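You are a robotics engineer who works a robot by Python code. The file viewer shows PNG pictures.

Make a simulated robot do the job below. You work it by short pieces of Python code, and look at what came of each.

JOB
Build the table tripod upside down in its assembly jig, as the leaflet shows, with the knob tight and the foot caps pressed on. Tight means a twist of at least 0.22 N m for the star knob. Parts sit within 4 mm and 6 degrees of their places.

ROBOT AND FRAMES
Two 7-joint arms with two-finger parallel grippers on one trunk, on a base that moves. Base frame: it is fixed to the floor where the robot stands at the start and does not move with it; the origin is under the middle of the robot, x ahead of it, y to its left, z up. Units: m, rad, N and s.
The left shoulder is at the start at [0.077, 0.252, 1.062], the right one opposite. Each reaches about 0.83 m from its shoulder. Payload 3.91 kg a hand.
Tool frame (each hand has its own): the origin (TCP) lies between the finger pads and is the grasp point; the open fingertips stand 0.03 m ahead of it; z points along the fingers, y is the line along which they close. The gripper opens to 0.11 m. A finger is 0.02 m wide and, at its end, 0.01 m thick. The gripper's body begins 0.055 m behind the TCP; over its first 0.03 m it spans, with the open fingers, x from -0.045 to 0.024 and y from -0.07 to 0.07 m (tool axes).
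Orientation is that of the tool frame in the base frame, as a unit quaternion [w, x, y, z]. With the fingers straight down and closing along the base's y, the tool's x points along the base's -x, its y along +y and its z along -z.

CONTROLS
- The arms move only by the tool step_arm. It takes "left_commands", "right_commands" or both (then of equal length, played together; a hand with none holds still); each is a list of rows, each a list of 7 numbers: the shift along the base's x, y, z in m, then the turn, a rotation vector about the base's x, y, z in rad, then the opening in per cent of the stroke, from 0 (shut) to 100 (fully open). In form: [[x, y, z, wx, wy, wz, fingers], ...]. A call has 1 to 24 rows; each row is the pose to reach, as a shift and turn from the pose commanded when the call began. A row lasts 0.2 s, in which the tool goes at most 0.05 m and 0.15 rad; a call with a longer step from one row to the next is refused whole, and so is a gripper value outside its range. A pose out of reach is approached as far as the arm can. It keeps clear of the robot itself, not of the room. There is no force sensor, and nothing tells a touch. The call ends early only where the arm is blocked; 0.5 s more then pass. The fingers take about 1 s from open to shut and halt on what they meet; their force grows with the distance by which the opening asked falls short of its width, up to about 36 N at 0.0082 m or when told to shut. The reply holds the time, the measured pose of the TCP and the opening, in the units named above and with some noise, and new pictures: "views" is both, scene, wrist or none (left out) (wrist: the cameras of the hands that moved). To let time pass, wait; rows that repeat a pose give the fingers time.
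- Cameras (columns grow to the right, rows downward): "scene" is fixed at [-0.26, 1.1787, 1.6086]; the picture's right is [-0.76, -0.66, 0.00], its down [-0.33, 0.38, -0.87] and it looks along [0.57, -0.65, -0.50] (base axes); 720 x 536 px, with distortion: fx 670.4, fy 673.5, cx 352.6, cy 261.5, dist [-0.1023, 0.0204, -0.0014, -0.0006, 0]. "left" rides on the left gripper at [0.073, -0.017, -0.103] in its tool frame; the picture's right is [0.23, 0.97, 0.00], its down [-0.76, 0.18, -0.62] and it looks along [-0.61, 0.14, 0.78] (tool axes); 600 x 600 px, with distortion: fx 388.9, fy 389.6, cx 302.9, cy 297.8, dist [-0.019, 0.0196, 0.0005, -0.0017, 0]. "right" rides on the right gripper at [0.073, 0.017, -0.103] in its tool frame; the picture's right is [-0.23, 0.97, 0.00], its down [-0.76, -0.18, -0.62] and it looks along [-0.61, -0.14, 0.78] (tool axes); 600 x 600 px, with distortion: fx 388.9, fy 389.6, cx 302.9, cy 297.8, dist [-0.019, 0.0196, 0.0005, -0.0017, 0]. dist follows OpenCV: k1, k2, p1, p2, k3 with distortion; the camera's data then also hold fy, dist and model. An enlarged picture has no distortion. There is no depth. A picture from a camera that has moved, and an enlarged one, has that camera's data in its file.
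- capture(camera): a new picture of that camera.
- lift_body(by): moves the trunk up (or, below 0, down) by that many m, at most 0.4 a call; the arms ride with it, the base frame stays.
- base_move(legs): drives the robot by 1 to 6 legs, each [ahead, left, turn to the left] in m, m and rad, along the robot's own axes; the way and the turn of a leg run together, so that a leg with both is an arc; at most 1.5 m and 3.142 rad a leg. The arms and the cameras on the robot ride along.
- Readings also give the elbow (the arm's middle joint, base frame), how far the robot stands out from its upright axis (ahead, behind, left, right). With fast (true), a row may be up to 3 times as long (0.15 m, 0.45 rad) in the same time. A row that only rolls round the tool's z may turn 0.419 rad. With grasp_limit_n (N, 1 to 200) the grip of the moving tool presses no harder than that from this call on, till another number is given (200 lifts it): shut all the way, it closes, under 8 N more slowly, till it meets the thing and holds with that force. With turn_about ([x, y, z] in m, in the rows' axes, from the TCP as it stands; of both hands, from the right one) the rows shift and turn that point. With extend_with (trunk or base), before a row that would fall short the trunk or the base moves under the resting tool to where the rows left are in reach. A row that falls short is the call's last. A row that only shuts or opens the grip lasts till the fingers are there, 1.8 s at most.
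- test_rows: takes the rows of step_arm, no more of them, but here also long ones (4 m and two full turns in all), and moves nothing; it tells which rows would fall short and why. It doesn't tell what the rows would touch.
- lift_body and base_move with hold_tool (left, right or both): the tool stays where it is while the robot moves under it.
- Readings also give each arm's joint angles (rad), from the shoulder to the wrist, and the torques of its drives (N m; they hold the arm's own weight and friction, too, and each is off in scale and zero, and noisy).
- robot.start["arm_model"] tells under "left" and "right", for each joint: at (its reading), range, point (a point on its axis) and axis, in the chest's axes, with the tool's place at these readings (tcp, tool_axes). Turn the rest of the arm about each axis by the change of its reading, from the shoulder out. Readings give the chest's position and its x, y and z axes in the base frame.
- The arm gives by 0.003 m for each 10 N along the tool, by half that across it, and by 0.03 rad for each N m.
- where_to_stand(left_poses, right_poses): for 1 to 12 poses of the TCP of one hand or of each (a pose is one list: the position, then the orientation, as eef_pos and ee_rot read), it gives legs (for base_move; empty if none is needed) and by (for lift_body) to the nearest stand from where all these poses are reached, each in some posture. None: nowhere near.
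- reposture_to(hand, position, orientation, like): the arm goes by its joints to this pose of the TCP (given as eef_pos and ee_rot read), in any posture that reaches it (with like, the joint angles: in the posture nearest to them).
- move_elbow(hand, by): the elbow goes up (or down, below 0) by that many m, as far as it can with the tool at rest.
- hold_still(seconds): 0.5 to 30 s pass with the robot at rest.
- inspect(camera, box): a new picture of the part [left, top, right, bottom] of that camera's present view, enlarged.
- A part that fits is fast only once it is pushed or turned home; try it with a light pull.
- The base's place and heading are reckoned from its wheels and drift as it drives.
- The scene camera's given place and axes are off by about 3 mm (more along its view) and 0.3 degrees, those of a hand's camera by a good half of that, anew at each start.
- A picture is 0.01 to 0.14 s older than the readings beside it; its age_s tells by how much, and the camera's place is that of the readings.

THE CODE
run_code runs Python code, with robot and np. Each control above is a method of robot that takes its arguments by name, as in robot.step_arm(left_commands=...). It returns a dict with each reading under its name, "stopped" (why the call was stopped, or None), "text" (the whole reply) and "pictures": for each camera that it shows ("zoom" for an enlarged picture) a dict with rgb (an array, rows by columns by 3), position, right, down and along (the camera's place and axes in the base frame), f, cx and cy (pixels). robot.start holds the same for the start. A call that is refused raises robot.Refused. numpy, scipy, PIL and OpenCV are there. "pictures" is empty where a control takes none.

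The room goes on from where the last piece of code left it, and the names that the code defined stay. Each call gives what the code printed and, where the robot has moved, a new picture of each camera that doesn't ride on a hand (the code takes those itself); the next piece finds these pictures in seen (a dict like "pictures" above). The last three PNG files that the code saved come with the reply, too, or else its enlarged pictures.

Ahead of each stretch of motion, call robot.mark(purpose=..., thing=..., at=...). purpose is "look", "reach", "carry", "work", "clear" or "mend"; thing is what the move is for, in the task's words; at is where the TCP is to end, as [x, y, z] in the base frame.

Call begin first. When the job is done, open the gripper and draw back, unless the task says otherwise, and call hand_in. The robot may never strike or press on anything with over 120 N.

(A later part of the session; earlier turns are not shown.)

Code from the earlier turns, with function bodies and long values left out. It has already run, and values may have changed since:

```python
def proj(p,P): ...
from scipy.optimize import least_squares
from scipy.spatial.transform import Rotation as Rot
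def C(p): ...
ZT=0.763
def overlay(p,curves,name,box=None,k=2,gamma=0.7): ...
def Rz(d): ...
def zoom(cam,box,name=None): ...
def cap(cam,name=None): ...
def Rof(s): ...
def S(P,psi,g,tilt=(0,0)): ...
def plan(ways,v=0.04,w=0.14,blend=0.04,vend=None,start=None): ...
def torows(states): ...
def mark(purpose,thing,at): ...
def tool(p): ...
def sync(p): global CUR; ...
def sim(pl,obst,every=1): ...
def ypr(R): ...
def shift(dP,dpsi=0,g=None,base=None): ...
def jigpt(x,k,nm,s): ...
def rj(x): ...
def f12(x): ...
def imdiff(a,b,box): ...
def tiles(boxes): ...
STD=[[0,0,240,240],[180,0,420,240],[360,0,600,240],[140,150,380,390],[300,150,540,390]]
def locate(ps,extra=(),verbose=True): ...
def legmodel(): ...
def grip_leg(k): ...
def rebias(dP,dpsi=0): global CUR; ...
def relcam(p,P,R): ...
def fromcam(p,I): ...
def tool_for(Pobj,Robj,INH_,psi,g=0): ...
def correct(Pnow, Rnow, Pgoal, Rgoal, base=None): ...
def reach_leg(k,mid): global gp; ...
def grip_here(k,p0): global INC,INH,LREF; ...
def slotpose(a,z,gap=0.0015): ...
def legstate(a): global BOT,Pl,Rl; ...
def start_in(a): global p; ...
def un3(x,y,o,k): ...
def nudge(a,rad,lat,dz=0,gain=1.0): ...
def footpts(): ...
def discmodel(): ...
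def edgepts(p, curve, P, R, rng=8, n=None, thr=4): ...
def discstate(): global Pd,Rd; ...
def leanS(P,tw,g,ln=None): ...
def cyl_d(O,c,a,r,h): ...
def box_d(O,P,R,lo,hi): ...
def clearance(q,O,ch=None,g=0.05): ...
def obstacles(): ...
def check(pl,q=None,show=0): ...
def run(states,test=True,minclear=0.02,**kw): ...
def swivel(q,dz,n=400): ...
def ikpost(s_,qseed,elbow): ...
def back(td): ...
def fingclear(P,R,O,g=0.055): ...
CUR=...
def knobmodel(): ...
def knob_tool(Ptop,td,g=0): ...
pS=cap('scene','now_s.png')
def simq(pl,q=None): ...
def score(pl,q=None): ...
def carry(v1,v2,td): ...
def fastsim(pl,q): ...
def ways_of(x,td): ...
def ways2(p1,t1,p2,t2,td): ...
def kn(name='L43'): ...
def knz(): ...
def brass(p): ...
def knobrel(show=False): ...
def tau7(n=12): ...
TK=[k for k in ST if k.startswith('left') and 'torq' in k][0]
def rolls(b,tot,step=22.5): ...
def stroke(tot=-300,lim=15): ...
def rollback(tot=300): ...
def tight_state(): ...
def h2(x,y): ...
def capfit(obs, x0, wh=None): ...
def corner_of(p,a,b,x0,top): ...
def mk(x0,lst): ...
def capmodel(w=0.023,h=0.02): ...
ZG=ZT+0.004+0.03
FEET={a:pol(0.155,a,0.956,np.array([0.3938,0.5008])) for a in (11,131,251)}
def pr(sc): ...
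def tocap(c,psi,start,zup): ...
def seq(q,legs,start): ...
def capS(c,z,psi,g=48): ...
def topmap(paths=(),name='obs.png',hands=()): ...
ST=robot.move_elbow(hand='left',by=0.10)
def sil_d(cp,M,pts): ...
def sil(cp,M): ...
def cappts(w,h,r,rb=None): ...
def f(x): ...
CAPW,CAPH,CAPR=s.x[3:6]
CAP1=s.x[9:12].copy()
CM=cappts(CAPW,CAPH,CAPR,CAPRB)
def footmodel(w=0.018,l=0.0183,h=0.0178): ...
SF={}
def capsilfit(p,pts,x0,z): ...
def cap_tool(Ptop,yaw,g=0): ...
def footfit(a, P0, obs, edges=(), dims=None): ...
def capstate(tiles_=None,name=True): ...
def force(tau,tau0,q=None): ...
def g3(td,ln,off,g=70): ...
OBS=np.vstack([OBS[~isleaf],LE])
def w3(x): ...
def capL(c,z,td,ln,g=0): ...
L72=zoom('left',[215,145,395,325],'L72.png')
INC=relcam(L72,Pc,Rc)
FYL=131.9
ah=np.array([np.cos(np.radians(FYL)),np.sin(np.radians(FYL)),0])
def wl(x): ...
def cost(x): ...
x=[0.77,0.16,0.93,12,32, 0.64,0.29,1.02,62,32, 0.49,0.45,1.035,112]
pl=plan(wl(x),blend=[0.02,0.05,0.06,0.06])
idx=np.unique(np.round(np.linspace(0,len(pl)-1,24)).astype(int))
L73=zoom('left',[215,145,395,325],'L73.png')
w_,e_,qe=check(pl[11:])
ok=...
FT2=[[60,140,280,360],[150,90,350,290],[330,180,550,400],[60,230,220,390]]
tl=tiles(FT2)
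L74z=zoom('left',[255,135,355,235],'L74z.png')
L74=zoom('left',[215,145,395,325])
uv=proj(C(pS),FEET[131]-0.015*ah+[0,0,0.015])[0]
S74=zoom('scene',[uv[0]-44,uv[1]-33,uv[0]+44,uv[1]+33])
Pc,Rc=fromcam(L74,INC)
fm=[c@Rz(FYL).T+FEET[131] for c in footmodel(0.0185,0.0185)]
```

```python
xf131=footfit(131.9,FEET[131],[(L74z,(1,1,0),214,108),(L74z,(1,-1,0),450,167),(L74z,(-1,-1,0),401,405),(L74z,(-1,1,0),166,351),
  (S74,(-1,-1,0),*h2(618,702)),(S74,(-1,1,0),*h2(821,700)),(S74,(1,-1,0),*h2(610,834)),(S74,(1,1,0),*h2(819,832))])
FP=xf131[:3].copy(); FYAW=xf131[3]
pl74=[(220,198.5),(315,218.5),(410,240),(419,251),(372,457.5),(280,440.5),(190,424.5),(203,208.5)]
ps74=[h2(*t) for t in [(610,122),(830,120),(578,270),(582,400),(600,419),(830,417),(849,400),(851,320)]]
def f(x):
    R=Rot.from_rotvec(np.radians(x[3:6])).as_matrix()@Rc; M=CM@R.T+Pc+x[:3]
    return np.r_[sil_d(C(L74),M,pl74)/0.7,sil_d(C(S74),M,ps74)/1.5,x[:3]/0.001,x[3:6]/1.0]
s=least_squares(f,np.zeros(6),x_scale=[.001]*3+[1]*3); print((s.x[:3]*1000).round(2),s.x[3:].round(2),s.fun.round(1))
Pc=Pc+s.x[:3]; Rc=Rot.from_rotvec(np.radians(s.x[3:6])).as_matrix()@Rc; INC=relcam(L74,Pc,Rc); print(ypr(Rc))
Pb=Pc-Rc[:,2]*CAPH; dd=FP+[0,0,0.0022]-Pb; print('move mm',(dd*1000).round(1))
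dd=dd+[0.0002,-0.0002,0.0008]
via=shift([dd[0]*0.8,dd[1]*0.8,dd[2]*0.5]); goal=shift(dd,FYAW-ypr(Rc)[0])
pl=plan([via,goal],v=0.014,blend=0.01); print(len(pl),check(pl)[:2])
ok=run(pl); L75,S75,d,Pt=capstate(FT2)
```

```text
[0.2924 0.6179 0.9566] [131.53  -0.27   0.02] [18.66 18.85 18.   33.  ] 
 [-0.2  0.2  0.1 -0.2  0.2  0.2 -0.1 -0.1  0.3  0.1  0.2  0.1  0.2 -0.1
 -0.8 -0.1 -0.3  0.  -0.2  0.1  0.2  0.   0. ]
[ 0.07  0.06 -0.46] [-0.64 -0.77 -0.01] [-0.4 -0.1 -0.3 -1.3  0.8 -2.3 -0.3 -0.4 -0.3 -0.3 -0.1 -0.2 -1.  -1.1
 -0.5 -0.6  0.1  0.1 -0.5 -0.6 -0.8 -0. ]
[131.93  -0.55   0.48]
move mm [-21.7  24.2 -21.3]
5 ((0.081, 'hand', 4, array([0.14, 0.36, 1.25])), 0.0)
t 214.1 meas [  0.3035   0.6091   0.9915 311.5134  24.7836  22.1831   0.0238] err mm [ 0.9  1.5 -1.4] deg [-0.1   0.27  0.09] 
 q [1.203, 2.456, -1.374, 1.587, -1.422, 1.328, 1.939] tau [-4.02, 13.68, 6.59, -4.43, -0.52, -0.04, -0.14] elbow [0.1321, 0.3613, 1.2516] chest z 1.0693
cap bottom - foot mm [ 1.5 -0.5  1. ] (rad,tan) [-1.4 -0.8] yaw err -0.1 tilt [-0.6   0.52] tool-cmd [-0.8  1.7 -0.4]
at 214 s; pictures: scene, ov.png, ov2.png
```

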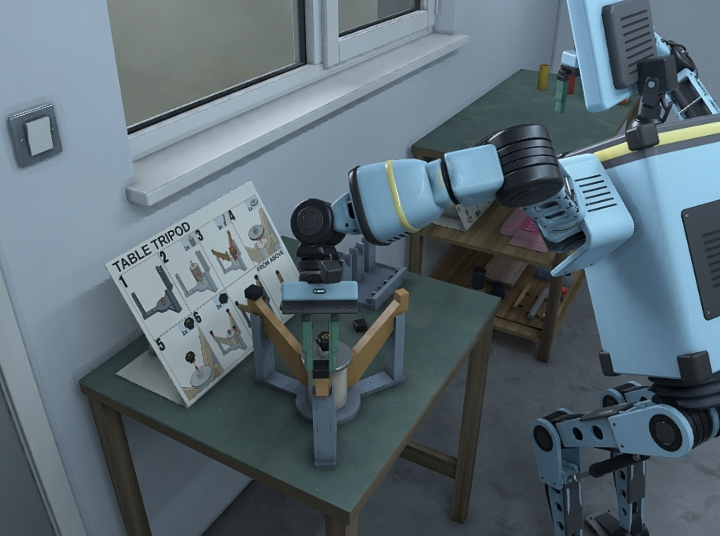

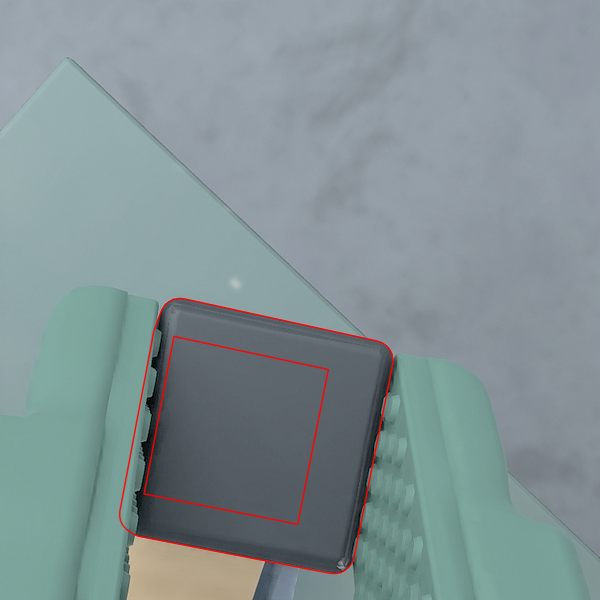

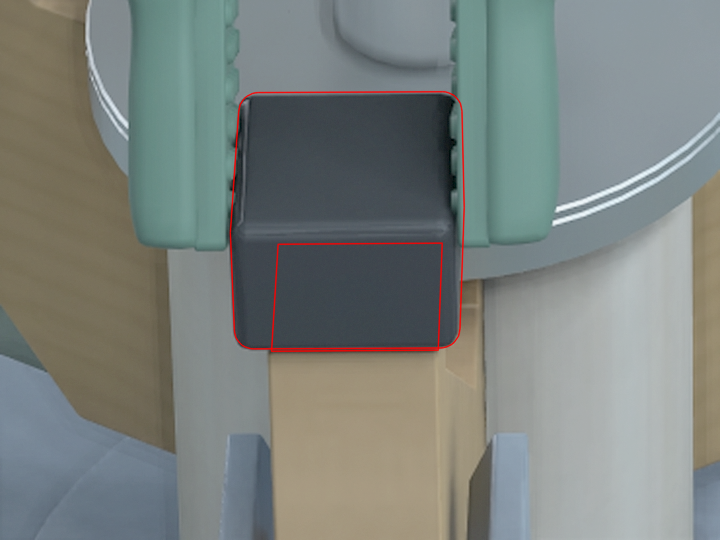

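```python
ok=run([shift([-0.0013,0.0005,0.0]),shift([-0.0014,0.0006,-0.0012]),shift([-0.0014,0.0006,-0.0035])]); L76,S76,d,Pt=capstate(FT2)
```

```text
t 215.0 meas [  0.3037   0.6087   0.9891 311.5134  24.8875  22.1333   0.0238] err mm [ 2.5  0.5 -0.3] deg [-0.1   0.37  0.04] 
 q [1.204, 2.452, -1.382, 1.587, -1.426, 1.321, 1.941] tau [-4.67, 12.2, 6.59, -4.62, -0.27, -0.06, -0.14] elbow [0.1339, 0.3627, 1.2511] chest z 1.0694
cap bottom - foot mm [ 0.6  0.5 -1.7] (rad,tan) [-0.1 -0.8] yaw err -0.1 tilt [-0.52  0.55] tool-cmd [-0.3  2.1  0.4]
at 215 s; pictures: scene, ov.png, ov2.png
```

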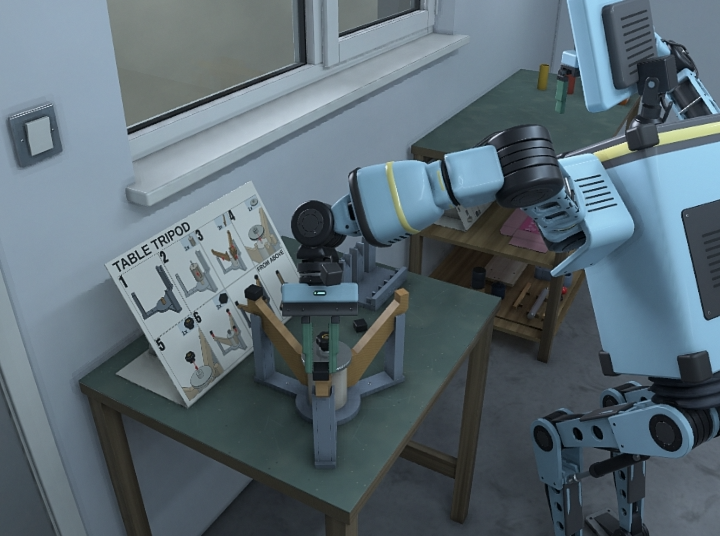

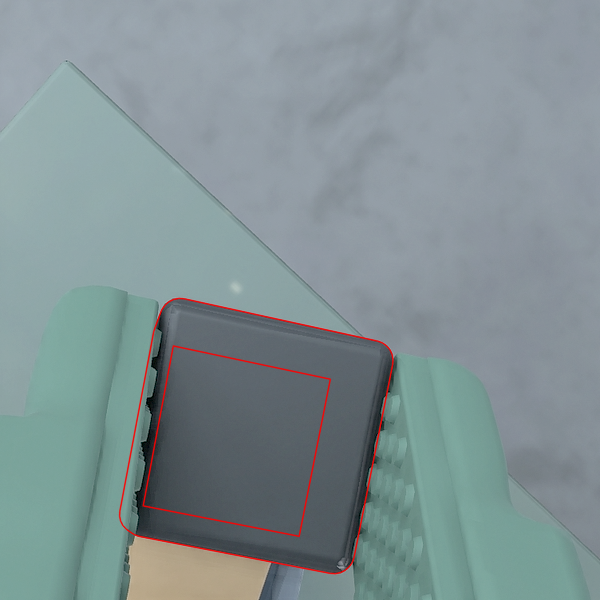

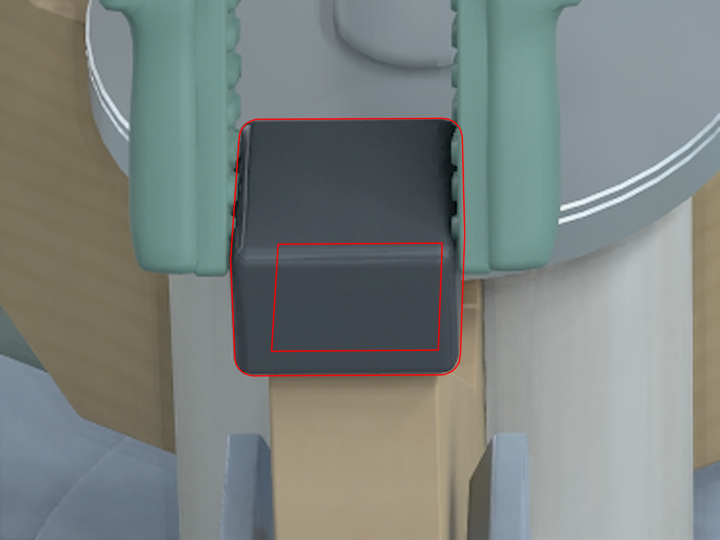

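```python
t0_=np.mean([[-4.09,13.98,6.94,-4.64,-0.4,0.17,-0.04],[-4.02,13.68,6.59,-4.43,-0.52,-0.04,-0.14]],0)
mark('work','foot cap',CUR[:3]+[0,0,-0.011])
ok=run([shift([-0.0005,-0.0004,-0.002]),shift([-0.0006,-0.0005,-0.0045]),shift([-0.0006,-0.0005,-0.007])]); L77,S77,d,Pt=capstate(FT2); print(force(ST[TK],t0_))
```

```text
t 216.0 meas [  0.3016   0.6088   0.9827 311.5134  24.7836  22.1831   0.0238] err mm [1.  1.2 0.3] deg [-0.1   0.27  0.09] 
 q [1.225, 2.445, -1.393, 1.599, -1.447, 1.323, 1.958] tau [-5.03, 12.83, 6.73, -4.55, -0.39, 0.23, -0.16] elbow [0.13, 0.3667, 1.2474] chest z 1.0696
cap bottom - foot mm [ 0.  -0.5 -9.4] (rad,tan) [-0.4  0.3] yaw err -0.1 tilt [-0.53  0.53] tool-cmd [-0.3  1.6 -0.2]
[-0.6 -0.4 -0.4]
at 216 s; pictures: scene, ov.png, ov2.png
```

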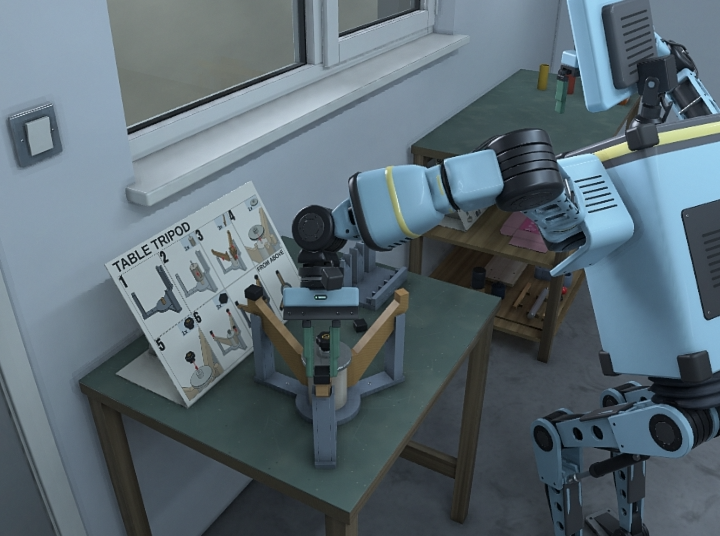

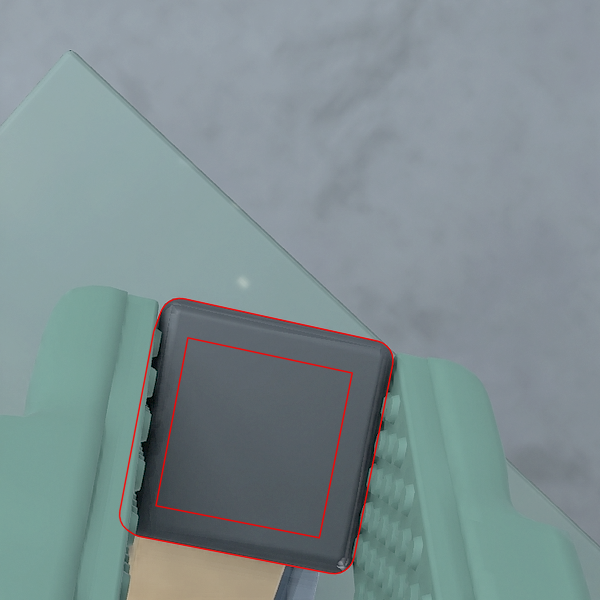

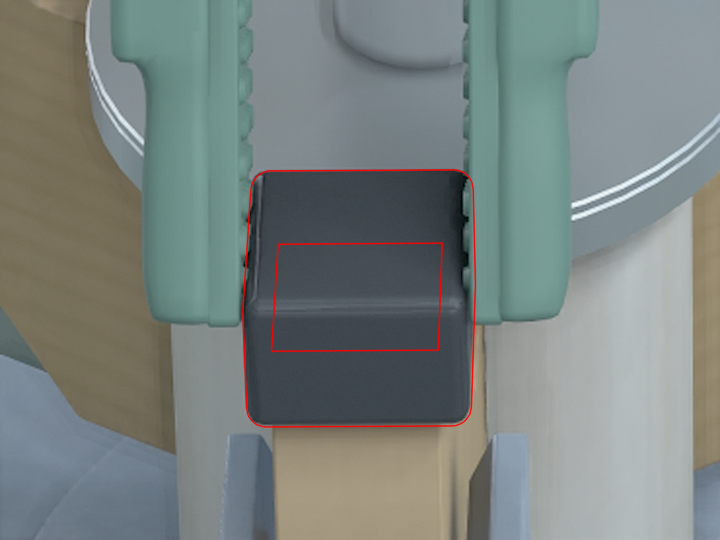

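```python
ok=run([shift([0,0,-z]) for z in (0.003,0.007,0.011,0.0145)]); L78,S78,d,Pt=capstate(FT2); print(force(ST[TK],t0_))
print('cap in hand',imdiff(L77,L78,[160,290,400,570]))
```

```text
t 216.9 meas [  0.3017   0.6091   0.9789 311.6227  25.3521  21.8149   0.0241] err mm [ 1.1  1.5 11. ] deg [ 0.01  0.83 -0.28] 
 q [1.225, 2.44, -1.403, 1.602, -1.456, 1.307, 1.97] tau [-3.02, 3.58, -0.27, 1.34, 1.95, -0.1, 0.02] elbow [0.1298, 0.3627, 1.2494] chest z 1.0692
cap bottom - foot mm [ -0.   -0.3 -12.3] (rad,tan) [-0.2  0.2] yaw err -0.2 tilt [-0.91  0.09] tool-cmd [-0.6  1.5 11.3]
[ -5.1  -0.6 -27.3]
cap in hand (0, 0, 0.97)
at 217 s; pictures: scene, ov.png, ov2.png
```

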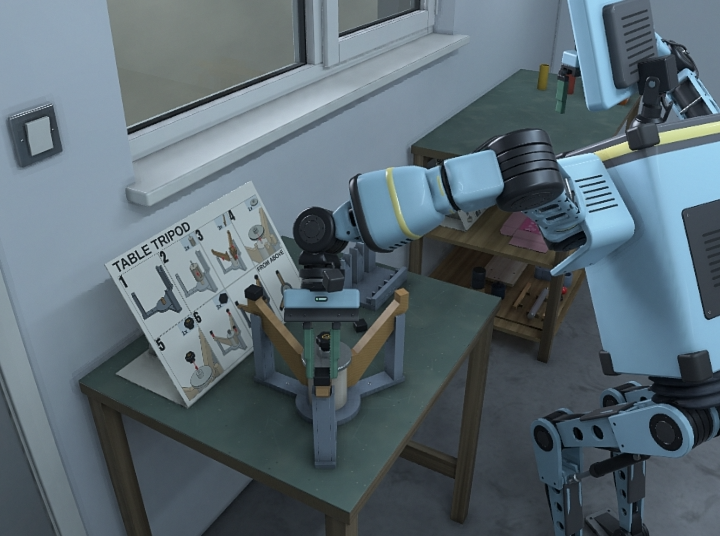

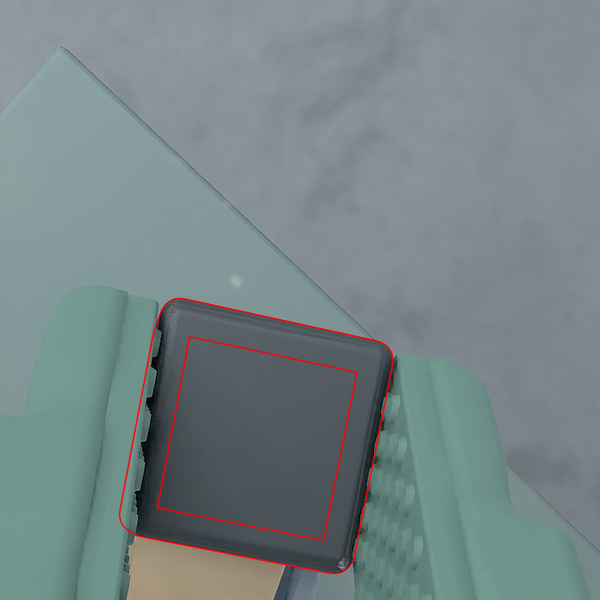

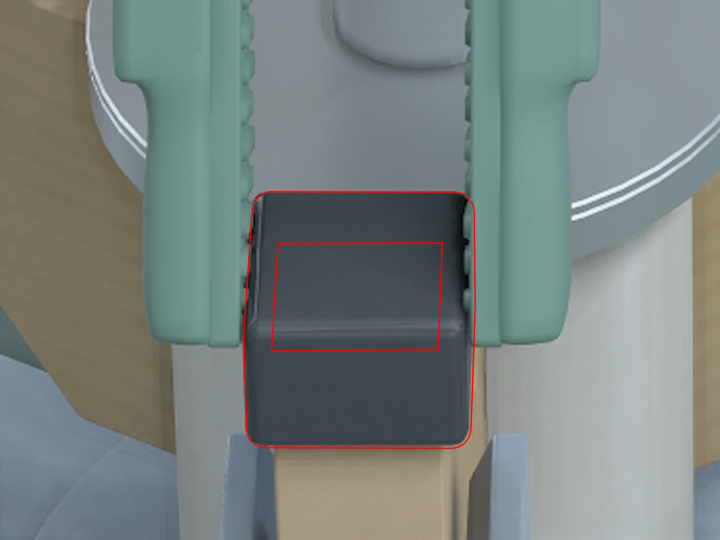

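```python
ok=run([shift([0,0,z]) for z in (0.006,0.011,0.0145)]); L79,S79,d,Pt=capstate(FT2); print(force(ST[TK],t0_))
print('cap in hand',imdiff(L78,L79,[160,290,400,570]),'cap scene',imdiff(S78,S79,[240,300,480,455]))
```

```text
t 217.8 meas [  0.3008   0.6073   0.9786 311.6712  24.8446  22.1565   0.0241] err mm [ 0.2 -0.3 -3.8] deg [0.06 0.33 0.06] 
 q [1.218, 2.447, -1.398, 1.606, -1.445, 1.309, 1.965] tau [-5.37, 14.71, 6.31, -5.85, -1.04, 0.63, -0.21] elbow [0.1288, 0.3621, 1.2474] chest z 1.0689
cap bottom - foot mm [ -0.4  -0.8 -11.4] (rad,tan) [-0.4  0.8] yaw err -0.1 tilt [-0.65  0.3 ] tool-cmd [-0.8  1.1 -2.3]
[-3.   1.5  2.3]
cap in hand (0, 0, 0.97) cap scene (3, -2, 0.95)
at 218 s; pictures: scene, ov.png, ov2.png
```

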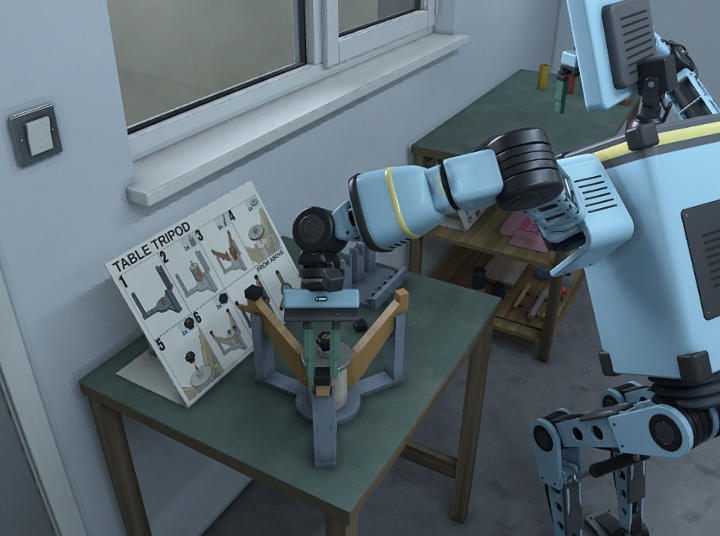

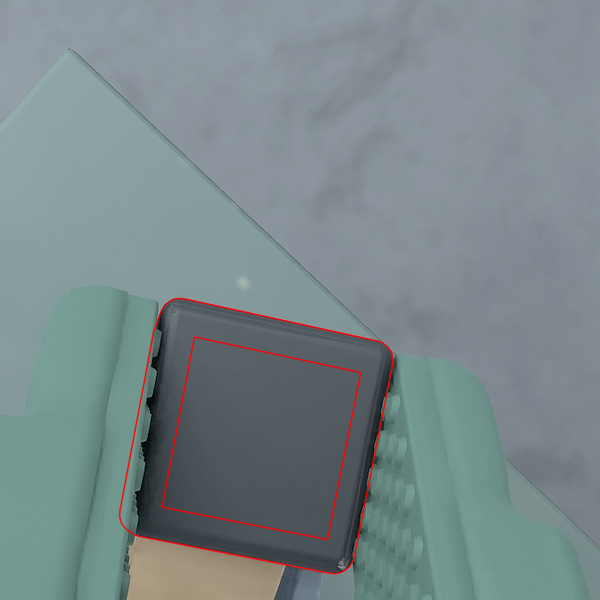

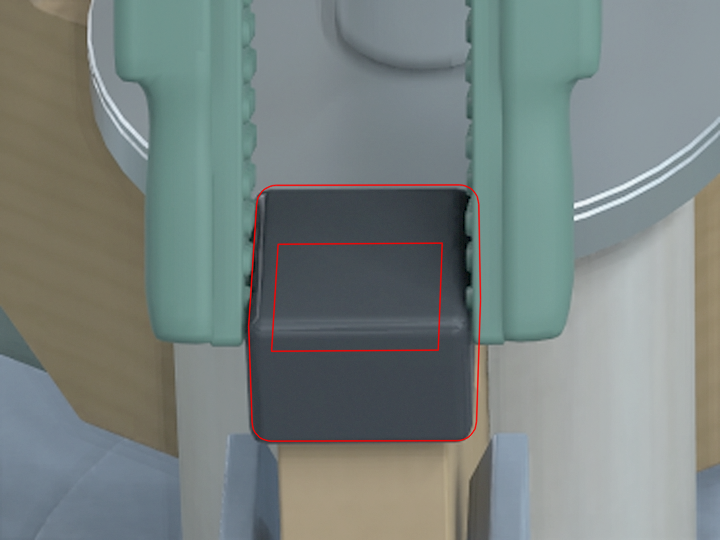

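```python
ok=run([shift([0,0,0.002])]); L80,S80,d,Pt=capstate(FT2); print(force(ST[TK],t0_))
print('cap in hand',imdiff(L78,L80,[160,290,400,570]),'cap scene',imdiff(S78,S80,[240,300,480,455]))
```

```text
t 218.4 meas [  0.3011   0.6074   0.9791 311.5134  24.9913  22.0834   0.0241] err mm [ 0.5 -0.2 -5.3] deg [-0.1   0.47 -0.01] 
 q [1.216, 2.447, -1.398, 1.606, -1.443, 1.311, 1.963] tau [-5.53, 17.71, 7.19, -6.4, -1.44, 0.78, -0.18] elbow [0.1303, 0.3633, 1.2489] chest z 1.0689
cap bottom - foot mm [ -0.2  -0.8 -11.1] (rad,tan) [-0.4  0.7] yaw err -0.1 tilt [-0.61  0.36] tool-cmd [-0.6  1.2 -3.9]
[-2.7  0.9  7.5]
cap in hand (0, 0, 0.97) cap scene (2, -7, 0.93)
at 218 s; pictures: scene, ov.png, ov2.png
```

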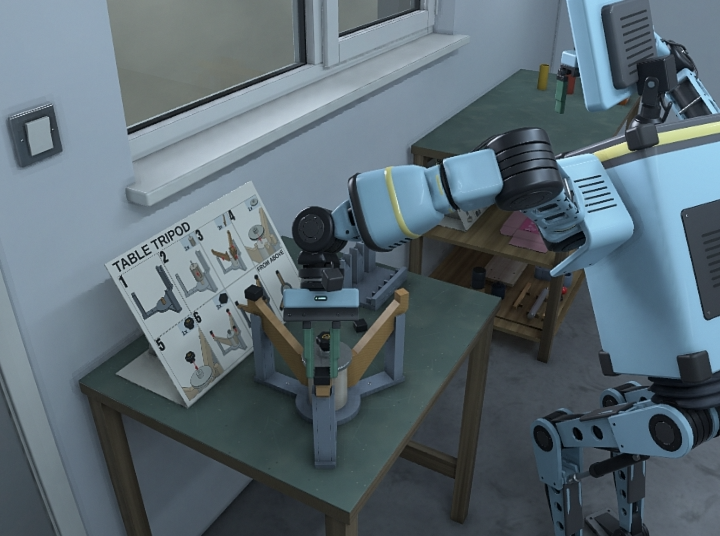

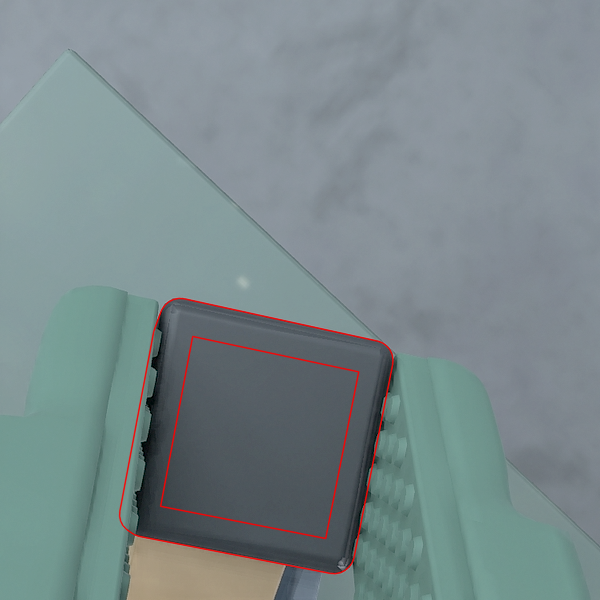

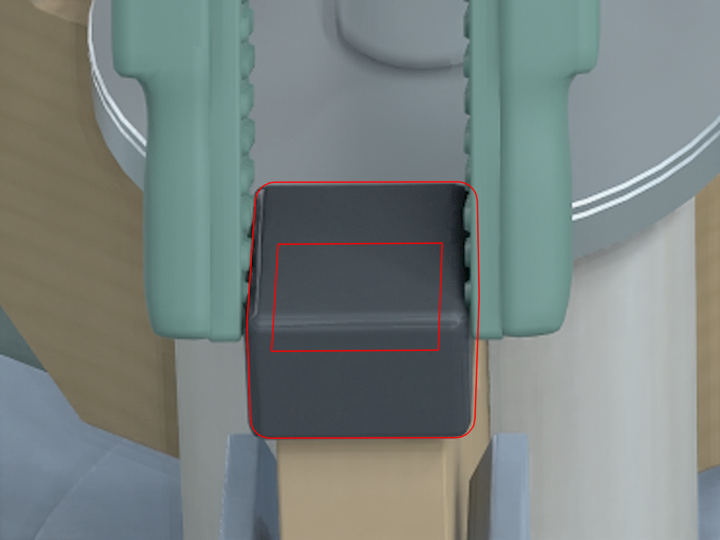

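```python
print('leg grain',imdiff(S78,S80,[290,460,430,512]))
OBS=np.vstack([OBS,[FP+[dx,dy,0.007] for dx in (-.012,.012) for dy in (-.012,.012)],[[0.3938+0.018*np.cos(a),0.5008+0.018*np.sin(a),0.916] for a in np.arange(0,6.28,0.5)]])
stR=shift([0,0,-0.004],g=38); zt=Rof(CUR)[:,2]
P1=239.2
def w1(x): return [shift(-0.03*zt+[0,0,0.022],base=stR),leanS([x[0],x[1],x[2]],x[3],42,x[4]),capS(CAP1,0.92,P1,42),capS(CAP1,0.83,P1,42)]
for x in ([0.44,0.45,1.03,95,16],[0.46,0.43,1.03,90,10],[0.47,0.42,1.02,100,20],[0.45,0.40,1.03,80,15]):
    pl=plan(w1(x),start=stR,blend=[0.025,0.06,0.04]); sc=score(pl); pr(sc)
    pl2=plan([capS(CAP1,ZG,P1)],start=pl[-1],v=0.016); w_,e_,qg=check(pl2,sc['qend']); print('   grasp',w_,qg.round(2))
    pl3=plan([capS(CAP1,0.90,P1),S([0.44,0.31,1.03],247,0),capS(FEET[251],1.017,251.7),capS(FEET[251],0.975,251.7)],start=pl2[-1]); print('   ',end=''); pr(score(pl3,qg))
```

```text
leg grain (3, -7, 0.76)
{'n': 15, 'e': 0.0, 'clr': 0.065, 'el': 1.159, 'fc': 0.007, 'lim': 0.062, 'dq': 0.093, 'q6': 1.088, 'qend': [1.141, 1.98, -0.993, 2.053, -1.419, 1.088, 1.583], 'elend': 1.159}
   grasp (0.045, 'forearm', 3, array([0.27, 0.4 , 1.14])) [ 1.11  1.92 -1.05  2.03 -1.49  1.02  1.61]
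   {'n': 11, 'e': 0.0, 'clr': 0.056, 'el': 1.153, 'fc': -0.01, 'lim': 0.0, 'dq': 0.128, 'q6': 1.059, 'qend': [1.718, 2.56, -1.139, 2.25, -1.183, 1.496, 1.405], 'elend': 1.177}
{'n': 16, 'e': 0.0, 'clr': 0.065, 'el': 1.158, 'fc': 0.007, 'lim': 0.069, 'dq': 0.09, 'q6': 1.09, 'qend': [1.145, 1.979, -0.996, 2.053, -1.42, 1.09, 1.584], 'elend': 1.158}
   grasp (0.045, 'forearm', 3, array([0.27, 0.4 , 1.14])) [ 1.11  1.92 -1.05  2.03 -1.49  1.02  1.61]
   {'n': 11, 'e': 0.0, 'clr': 0.056, 'el': 1.152, 'fc': -0.01, 'lim': 0.0, 'dq': 0.125, 'q6': 1.061, 'qend': [1.718, 2.56, -1.139, 2.25, -1.183, 1.496, 1.405], 'elend': 1.177}
{'n': 16, 'e': 0.0, 'clr': 0.065, 'el': 1.162, 'fc': 0.007, 'lim': 0.067, 'dq': 0.092, 'q6': 1.077, 'qend': [1.119, 1.986, -0.98, 2.053, -1.412, 1.077, 1.581], 'elend': 1.162}
   grasp (0.046, 'forearm', 3, array([0.27, 0.4 , 1.15])) [ 1.08  1.93 -1.03  2.03 -1.48  1.01  1.61]
   {'n': 11, 'e': 0.0, 'clr': 0.058, 'el': 1.156, 'fc': -0.01, 'lim': 0.0, 'dq': 0.143, 'q6': 1.048, 'qend': [1.718, 2.56, -1.139, 2.25, -1.183, 1.496, 1.405], 'elend': 1.177}
{'n': 16, 'e': 0.0, 'clr': 0.065, 'el': 1.161, 'fc': 0.007, 'lim': 0.045, 'dq': 0.09, 'q6': 1.078, 'qend': [1.121, 1.986, -0.981, 2.053, -1.413, 1.078, 1.582], 'elend': 1.161}
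   grasp (0.046, 'forearm', 3, array([0.27, 0.4 , 1.15])) [ 1.09  1.93 -1.03  2.03 -1.48  1.01  1.61]
   {'n': 11, 'e': 0.0, 'clr': 0.057, 'el': 1.155, 'fc': -0.01, 'lim': 0.0, 'dq': 0.142, 'q6': 1.049, 'qend': [1.718, 2.56, -1.139, 2.25, -1.183, 1.496, 1.405], 'elend': 1.177}
at 218 s; pictures: none, as the robot has not moved
```

```python
mark('clear','foot cap',CUR[:3]+[0.01,-0.01,0.045])
x=[0.47,0.42,1.02,100,20]
ok=run(np.array([shift([0,0,-0.004],g=0),stR]))
mark('reach','foot cap',[*CAP1[:2],ZG])
pl=plan(w1(x),blend=[0.025,0.06,0.04]); print(check(pl)[:2],[round(float(fingclear(s_[:3],Rof(s_),OBS,0.044)),3) for s_ in pl])
ok=ok and run(pl)
L81f=cap('left','L81f.png'); tl=tiles(STD); locate(tl)
L81c=zoom('left',[248,145,348,245],'L81c.png')
overlay(L81c,[sil(C(L81c),CM@Rz(CAP1[2]).T+[*CAP1[:2],ZT+CAPH])],'ov.png',k=1,gamma=0.55)
print(check(plan([capS(CAP1,ZG,P1)],v=0.016),show=1)[:2])
```

```text
t 219.2 meas [  0.2999   0.607    0.9796 311.5134  24.9913  22.0834   0.0422] err mm [-0.7 -0.6 -0.8] deg [-0.1   0.47 -0.01] 
 q [1.218, 2.449, -1.401, 1.606, -1.445, 1.309, 1.962] tau [-4.39, 13.03, 6.82, -4.48, -0.32, 0.11, -0.16] elbow [0.1303, 0.3633, 1.2489] chest z 1.069
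((0.065, 'hand', 15, array([0.25, 0.4 , 1.16])), 0.0) [0.007, 0.039, 0.06, 0.078, 0.075, 0.078, 0.077, 0.084, 0.082, 0.087, 0.096, 0.109, 0.093, 0.086, 0.086, 0.086]
t 222.7 meas [  0.5028   0.2839   0.8291 239.4607   0.1605  -0.0451   0.0459] err mm [ 0.6  1.3 -0.9] deg [ 0.26  0.16 -0.05] 
 q [1.21, 1.962, -1.042, 2.047, -1.443, 1.119, 1.588] tau [3.37, 12.21, 8.26, -0.69, 0.08, -0.25, -0.1] elbow [0.2459, 0.4023, 1.1506] chest z 1.0693
located: n 18 + 0 rms 0.8 corr mm [ 1.1 -0.9  0.5] sd [0.22 0.21 0.14] 
 tool [  0.5022   0.2844   0.8281 239.5089   0.1463  -0.0052   0.    ] cmd [  0.5022   0.2826   0.83   239.2      0.       0.      42.    ]
[0.502 0.283 0.823] [ 1.21  1.95 -1.05  2.05 -1.45  1.11  1.59] 0.0 0.057 forearm [0.25 0.4  1.15]
[0.502 0.283 0.811] [ 1.19  1.93 -1.07  2.04 -1.48  1.08  1.6 ] 0.0 0.051 forearm [0.26 0.4  1.14]
[0.502 0.283 0.799] [ 1.18  1.92 -1.09  2.03 -1.5   1.06  1.61] 0.0 0.044 forearm [0.26 0.4  1.14]
[0.502 0.283 0.794] [ 1.18  1.91 -1.1   2.03 -1.51  1.05  1.61] 0.0 0.042 forearm [0.26 0.4  1.14]
((0.042, 'forearm', 3, array([0.26, 0.4 , 1.14])), 0.0)
at 223 s; pictures: scene, L81f.png, L81c.png, ov.png
```

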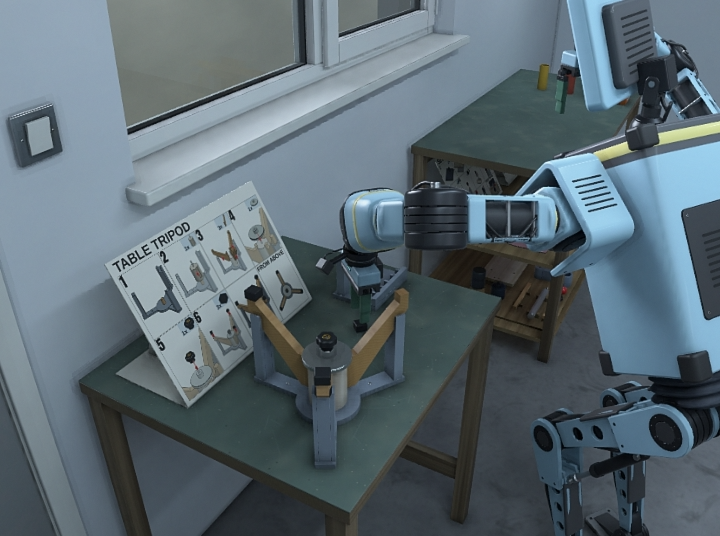

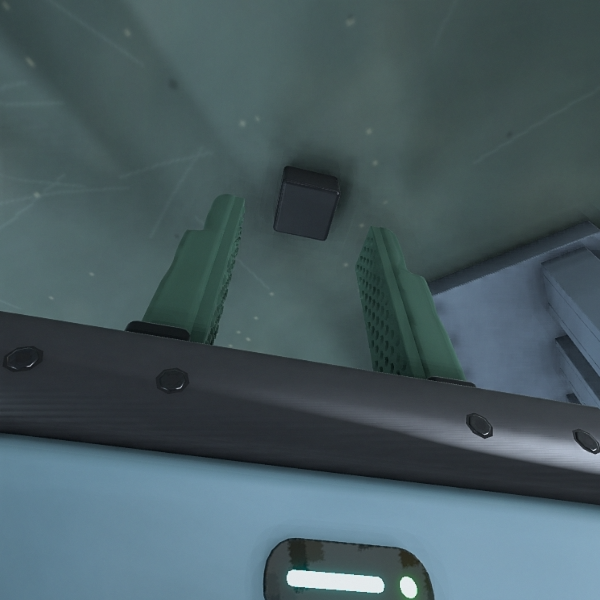

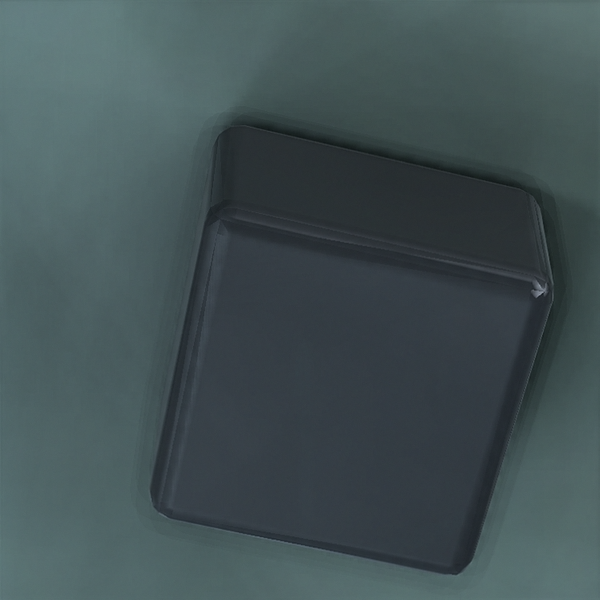

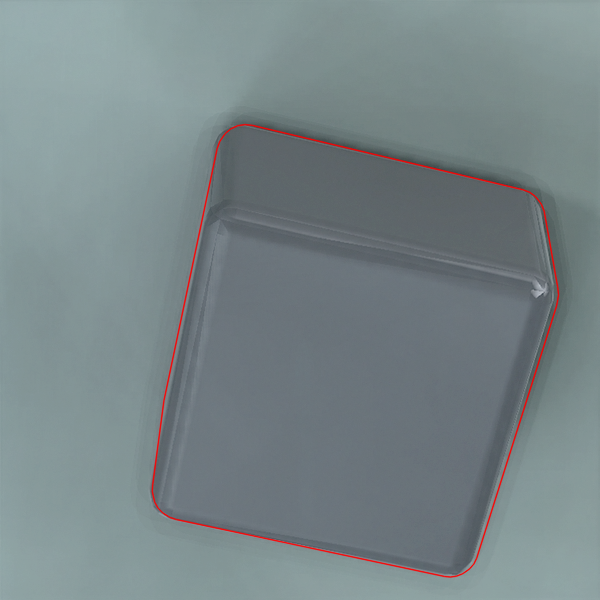

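```python
goal=S([CAP1[0]+0.0004,CAP1[1]-0.001,ZG+0.0008],239.5,34)
pl=plan([goal],v=0.016); pl=np.vstack([pl,shift([0,0,0],g=0,base=goal)])
ok=run(pl,grasp_limit_n=200)
tl=tiles(STD); locate(tl)
L82=zoom('left',[230,150,380,300],'L82.png')
overlay(L82,[sil(C(L82),CM@Rz(CAP1[2]).T+[*CAP1[:2],ZT+CAPH])],'ov.png',k=1,gamma=0.55)
uv=proj(C(pS),FEET[251]-[0,0,0.008])[0]; SF[251]=zoom('scene',[uv[0]-24,uv[1]-18,uv[0]+24,uv[1]+18],'SF.png')
```

```text
t 224.3 meas [  0.5008   0.2829   0.7949 239.56     0.1039   0.0547   0.0242] err mm [-1.8  1.3 -0.1] deg [0.06 0.1  0.05] 
 q [1.199, 1.913, -1.108, 2.032, -1.508, 1.056, 1.616] tau [2.9, 11.77, 8.19, -0.74, 0.1, -0.12, -0.13] elbow [0.2544, 0.4041, 1.1372] chest z 1.0678
located: n 13 + 0 rms 0.95 corr mm [ 1.5  0.4 -0.4] sd [0.19 0.19 0.13] 
 tool [  0.5014   0.2839   0.7946 239.4875   0.1704   0.0111   0.    ] cmd [  0.5026   0.2816   0.795  239.5      0.       0.       0.    ]
at 224 s; pictures: scene, L82.png, ov.png, SF.png
```

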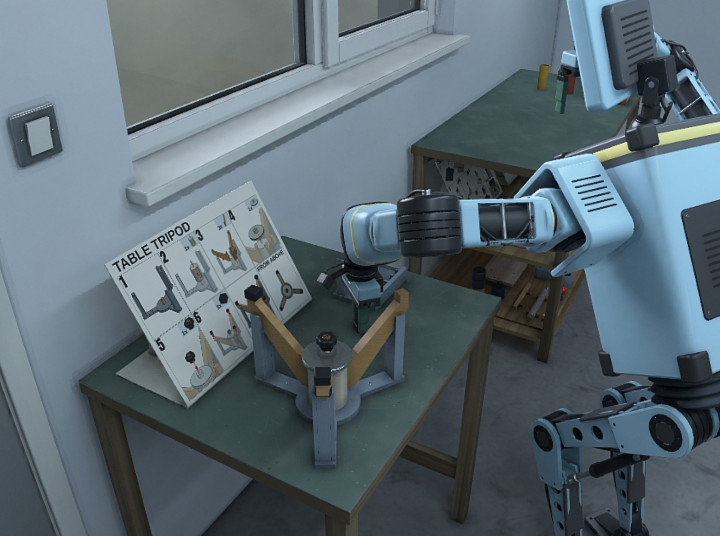

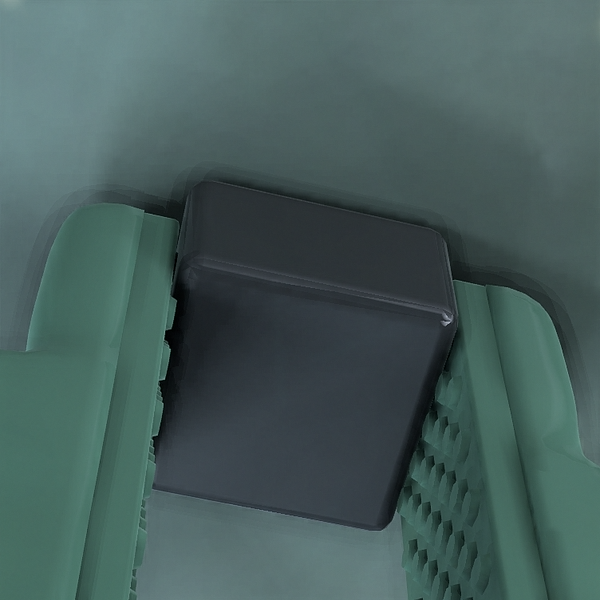

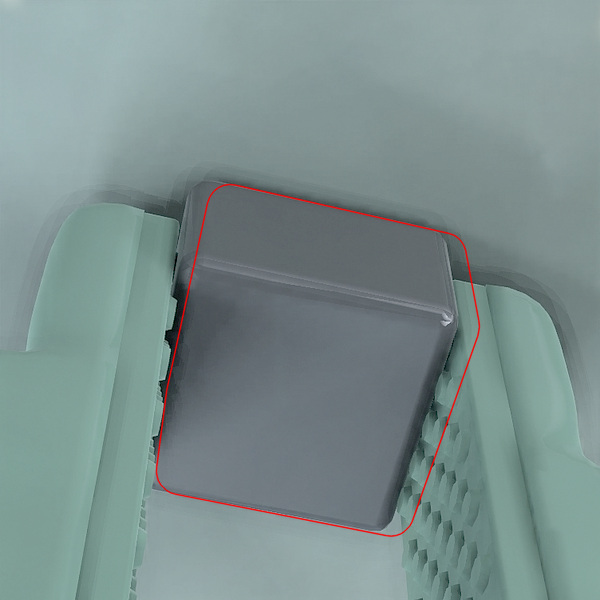

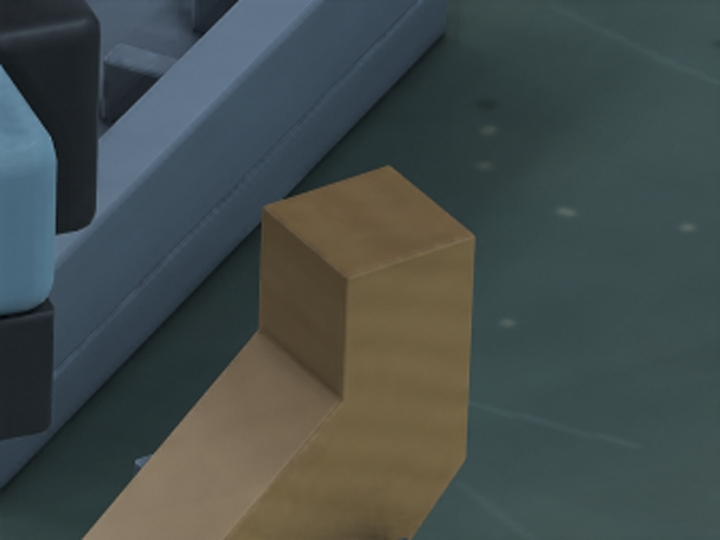

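```python
x=capsilfit(L82,[(212,182),(325,205),(432,229),(449,262),(457,318),(391,520),(377,530),(270,511),(160,490),(181,228),(189,192),(443,238)],[CAP1[0]-0.001,CAP1[1]+0.001,59.5],ZT+CAPH)
Pc=np.array([x[0],x[1],ZT+CAPH]); Rc=Rz(x[2]); INC=relcam(L82,Pc,Rc); Pt,Rt=tool(L82); INH=(Rt.T@(Pc-Pt),Rt.T@Rc); print(INH[0],ypr(Rc))
yaw0=x[2]; psi0=239.5
FEET[251]=np.array([0.3434,0.3541,0.9563]); FY=71.6
mark('carry','foot cap',cap_tool(FEET[251]+[0,0,0.006],FY)[:3])
dirv=np.array([0.91,-0.41,0])
w=[shift([0,0,0.10]),cap_tool(FEET[251]+0.09*dirv+[0,0,0.055],FY-3),cap_tool(FEET[251]+0.015*dirv+[0,0,0.052],FY),cap_tool(FEET[251]+[0.001,-0.0012,0.043],FY)]
pl=plan(w,blend=[0.05,0.04,0.015]); print(len(pl),check(pl,show=3)[:2],[round(float(fingclear(s_[:3],Rof(s_),OBS,0.026)),3) for s_ in pl]); print(pl[-1])
ok=run(pl)
L83f=cap('left','L83f.png'); L83=zoom('left',[230,150,380,300])
```

```text
[ 0.5006  0.2836 59.5367] [-2.  -0.3 -0.2  0.4 -0.7 -0.7 -0.7 -1.1 -1.  -0.7 -0.1  0.2]
[-0.0008 -0.0005  0.0164] [59.54  0.    0.  ]
[0.503 0.282 0.816] [ 1.22  1.94 -1.07  2.05 -1.47  1.1   1.61] 0.0 0.053 forearm [0.25 0.4  1.14]
[0.483 0.291 0.929] [ 1.33  2.12 -0.9   2.09 -1.25  1.33  1.55] 0.0 0.082 hand [0.2  0.4  1.18]
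[0.42 0.32 1.02] [ 1.45  2.38 -0.84  2.1  -1.06  1.51  1.48] 0.0 0.116 hand [0.12 0.38 1.22]
[0.345 0.353 1.016] [ 1.69  2.57 -1.01  2.19 -1.09  1.59  1.39] 0.0 0.109 hand [0.04 0.37 1.19]
10 ((0.053, 'forearm', 0, array([0.25, 0.4 , 1.14])), 0.0) [0.094, 0.094, 0.101, 0.111, 0.091, 0.071, 0.052, 0.035, 0.032, 0.025]
[  0.3452   0.3534   1.0157 251.5508   0.1643   0.0464   0.    ]
t 226.7 meas [  0.3437   0.3548   1.0159 251.4869   0.5773  -0.0153   0.0241] err mm [-1.4  1.3  0.2] deg [-0.06  0.41 -0.06] 
 q [1.794, 2.515, -1.009, 2.19, -1.147, 1.684, 1.429] tau [-6.22, 3.38, 8.28, -2.49, 0.0, -0.16, -0.05] elbow [0.0377, 0.3806, 1.1557] chest z 1.068
at 227 s; pictures: scene, L83f.png
```

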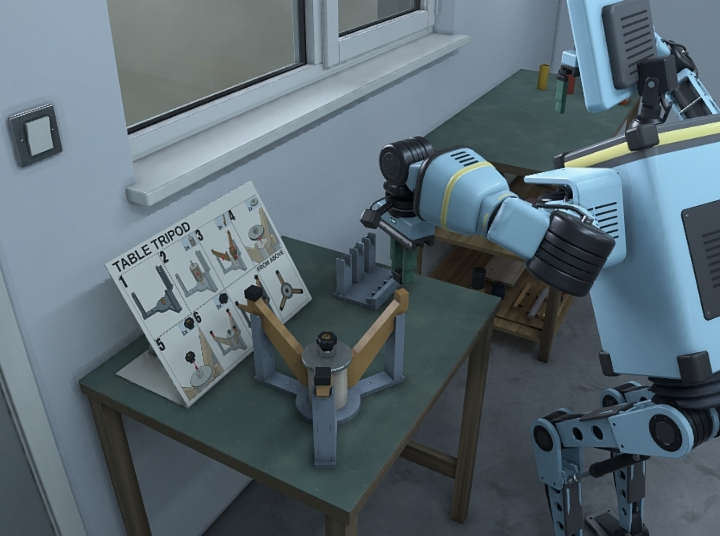

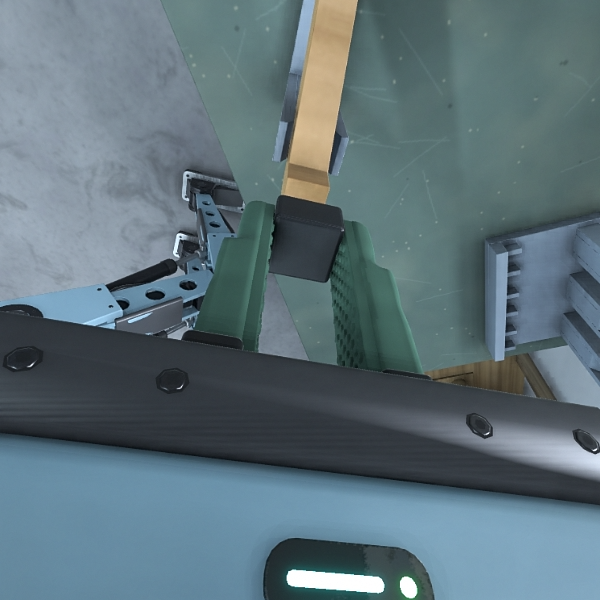

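```python
FT3=[[160,0,360,200],[320,0,560,240],[340,130,560,350],[400,0,600,200]]
tl=tiles(FT3); locate(tl)
L83z=zoom('left',[258,135,358,235],'L83z.png')
uv=proj(C(pS),FEET[251]+[0,0,0.015])[0]; S83=zoom('scene',[uv[0]-32,uv[1]-24,uv[0]+32,uv[1]+24])
Pc,Rc=fromcam(L83,INC); print(Pc,ypr(Rc))
fm=[c@Rz(251.6).T+FEET[251] for c in footmodel(0.0186,0.0186)]
overlay(L83,[sil(C(L83),CM@Rc.T+Pc)]+fm[:1],'ov.png',k=1,gamma=0.6)
overlay(S83,[sil(C(S83),CM@Rc.T+Pc)]+fm,'ov2.png',k=1,gamma=0.6)
```

```text
located: n 46 + 0 rms 0.35 corr mm [ 0.5  0.2 -0.6] sd [0.38 0.34 0.21] 
 tool [  0.3436   0.3554   1.0159 251.4649   0.4928   0.0243   0.    ] cmd [  0.3452   0.3534   1.0157 251.5508   0.1643   0.0464   0.    ]
[0.3428 0.355  0.9995] [71.51 -0.02 -0.33]
at 227 s; pictures: L83z.png, ov.png, ov2.png
```

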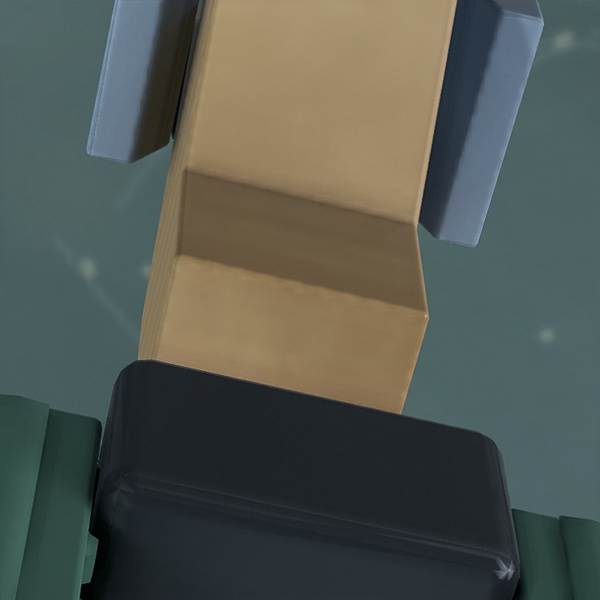

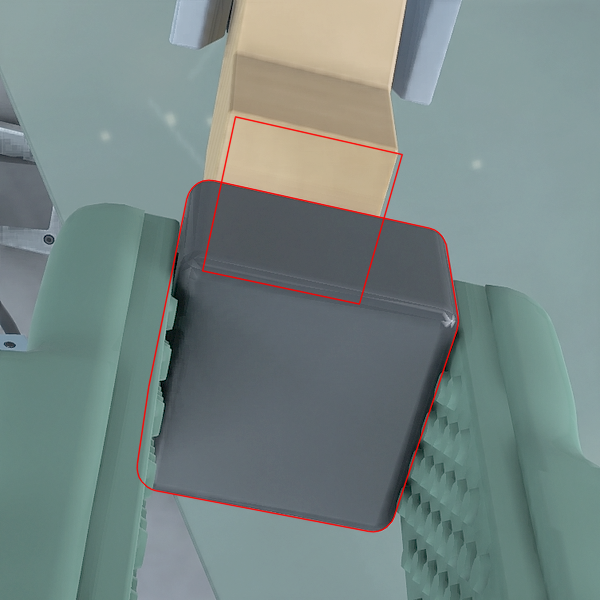

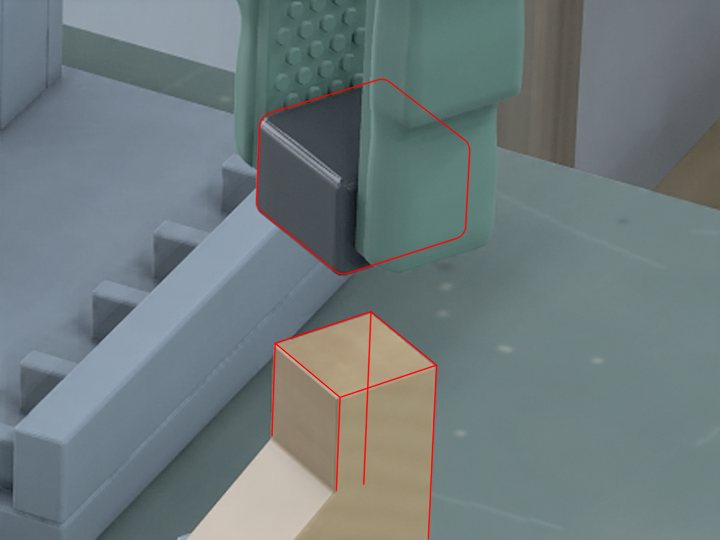

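```python
xf251=footfit(251.6,FEET[251],[(L83z,(-1,-1,0),181,254),(L83z,(-1,1,0),429,317),(L83z,(-1,-1,1),186,168),(L83z,(-1,1,1),417,227),
  (SF[251],(-1,1,0),262,208),(SF[251],(1,1,0),389,165),(SF[251],(1,-1,0),476,237),(SF[251],(-1,-1,0),347,279),(SF[251],(-1,1,1),259,330),(SF[251],(-1,-1,1),343,400),(SF[251],(1,-1,2),466,460)],
  [(L83z,(-1,-1,0),(1,-1,0),157,360),(L83z,(-1,1,0),(1,1,0),403,413)])
FP=xf251[:3].copy(); FYAW=xf251[3]
Pb=Pc-Rc[:,2]*CAPH; dd=FP+[0,0,0.002]-Pb; print('move mm',(dd*1000).round(1))
assert np.abs(dd[:2]).max()<0.003 and abs(FYAW-251.6)<1.5
pl=plan([shift(dd,FYAW-180-ypr(Rc)[0])],v=0.012)
ok=run(pl); L84,S84,d,Pt=capstate(FT3)
```

```text
[0.343  0.3546 0.9562] [250.65   0.08   0.49] [18.67 18.73 17.8  32.57] 
 [-0.5  0.8  1.3 -1.1  0.1  1.2  0.4 -0.2  0.3 -0.7  0.9  0.9 -0.7 -0.2
 -0.5 -0.5  0.  -0.4 -0.5  1.1  0.   0.  -0.5 -1.   0.1  0.5 -0.6  0.1
  0.1 -0.1 -0.2]
move mm [  0.2  -0.5 -23.2]
t 227.9 meas [  0.344    0.354    0.992  251.0068   0.351    0.1032   0.0241] err mm [-1.4  1.  -0.5] deg [0.32 0.19 0.06] 
 q [1.826, 2.512, -1.091, 2.231, -1.203, 1.642, 1.433] tau [-5.45, 4.14, 7.96, -1.89, 0.07, -0.22, -0.14] elbow [0.0359, 0.383, 1.1532] chest z 1.0698
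cap bottom - foot mm [-0.8 -0.6  0.8] (rad,tan) [ 0.8 -0.6] yaw err 0.3 tilt [-0.02 -0.34] tool-cmd [-2.4  1.4 -1. ]
at 228 s; pictures: scene, ov.png, ov2.png
```

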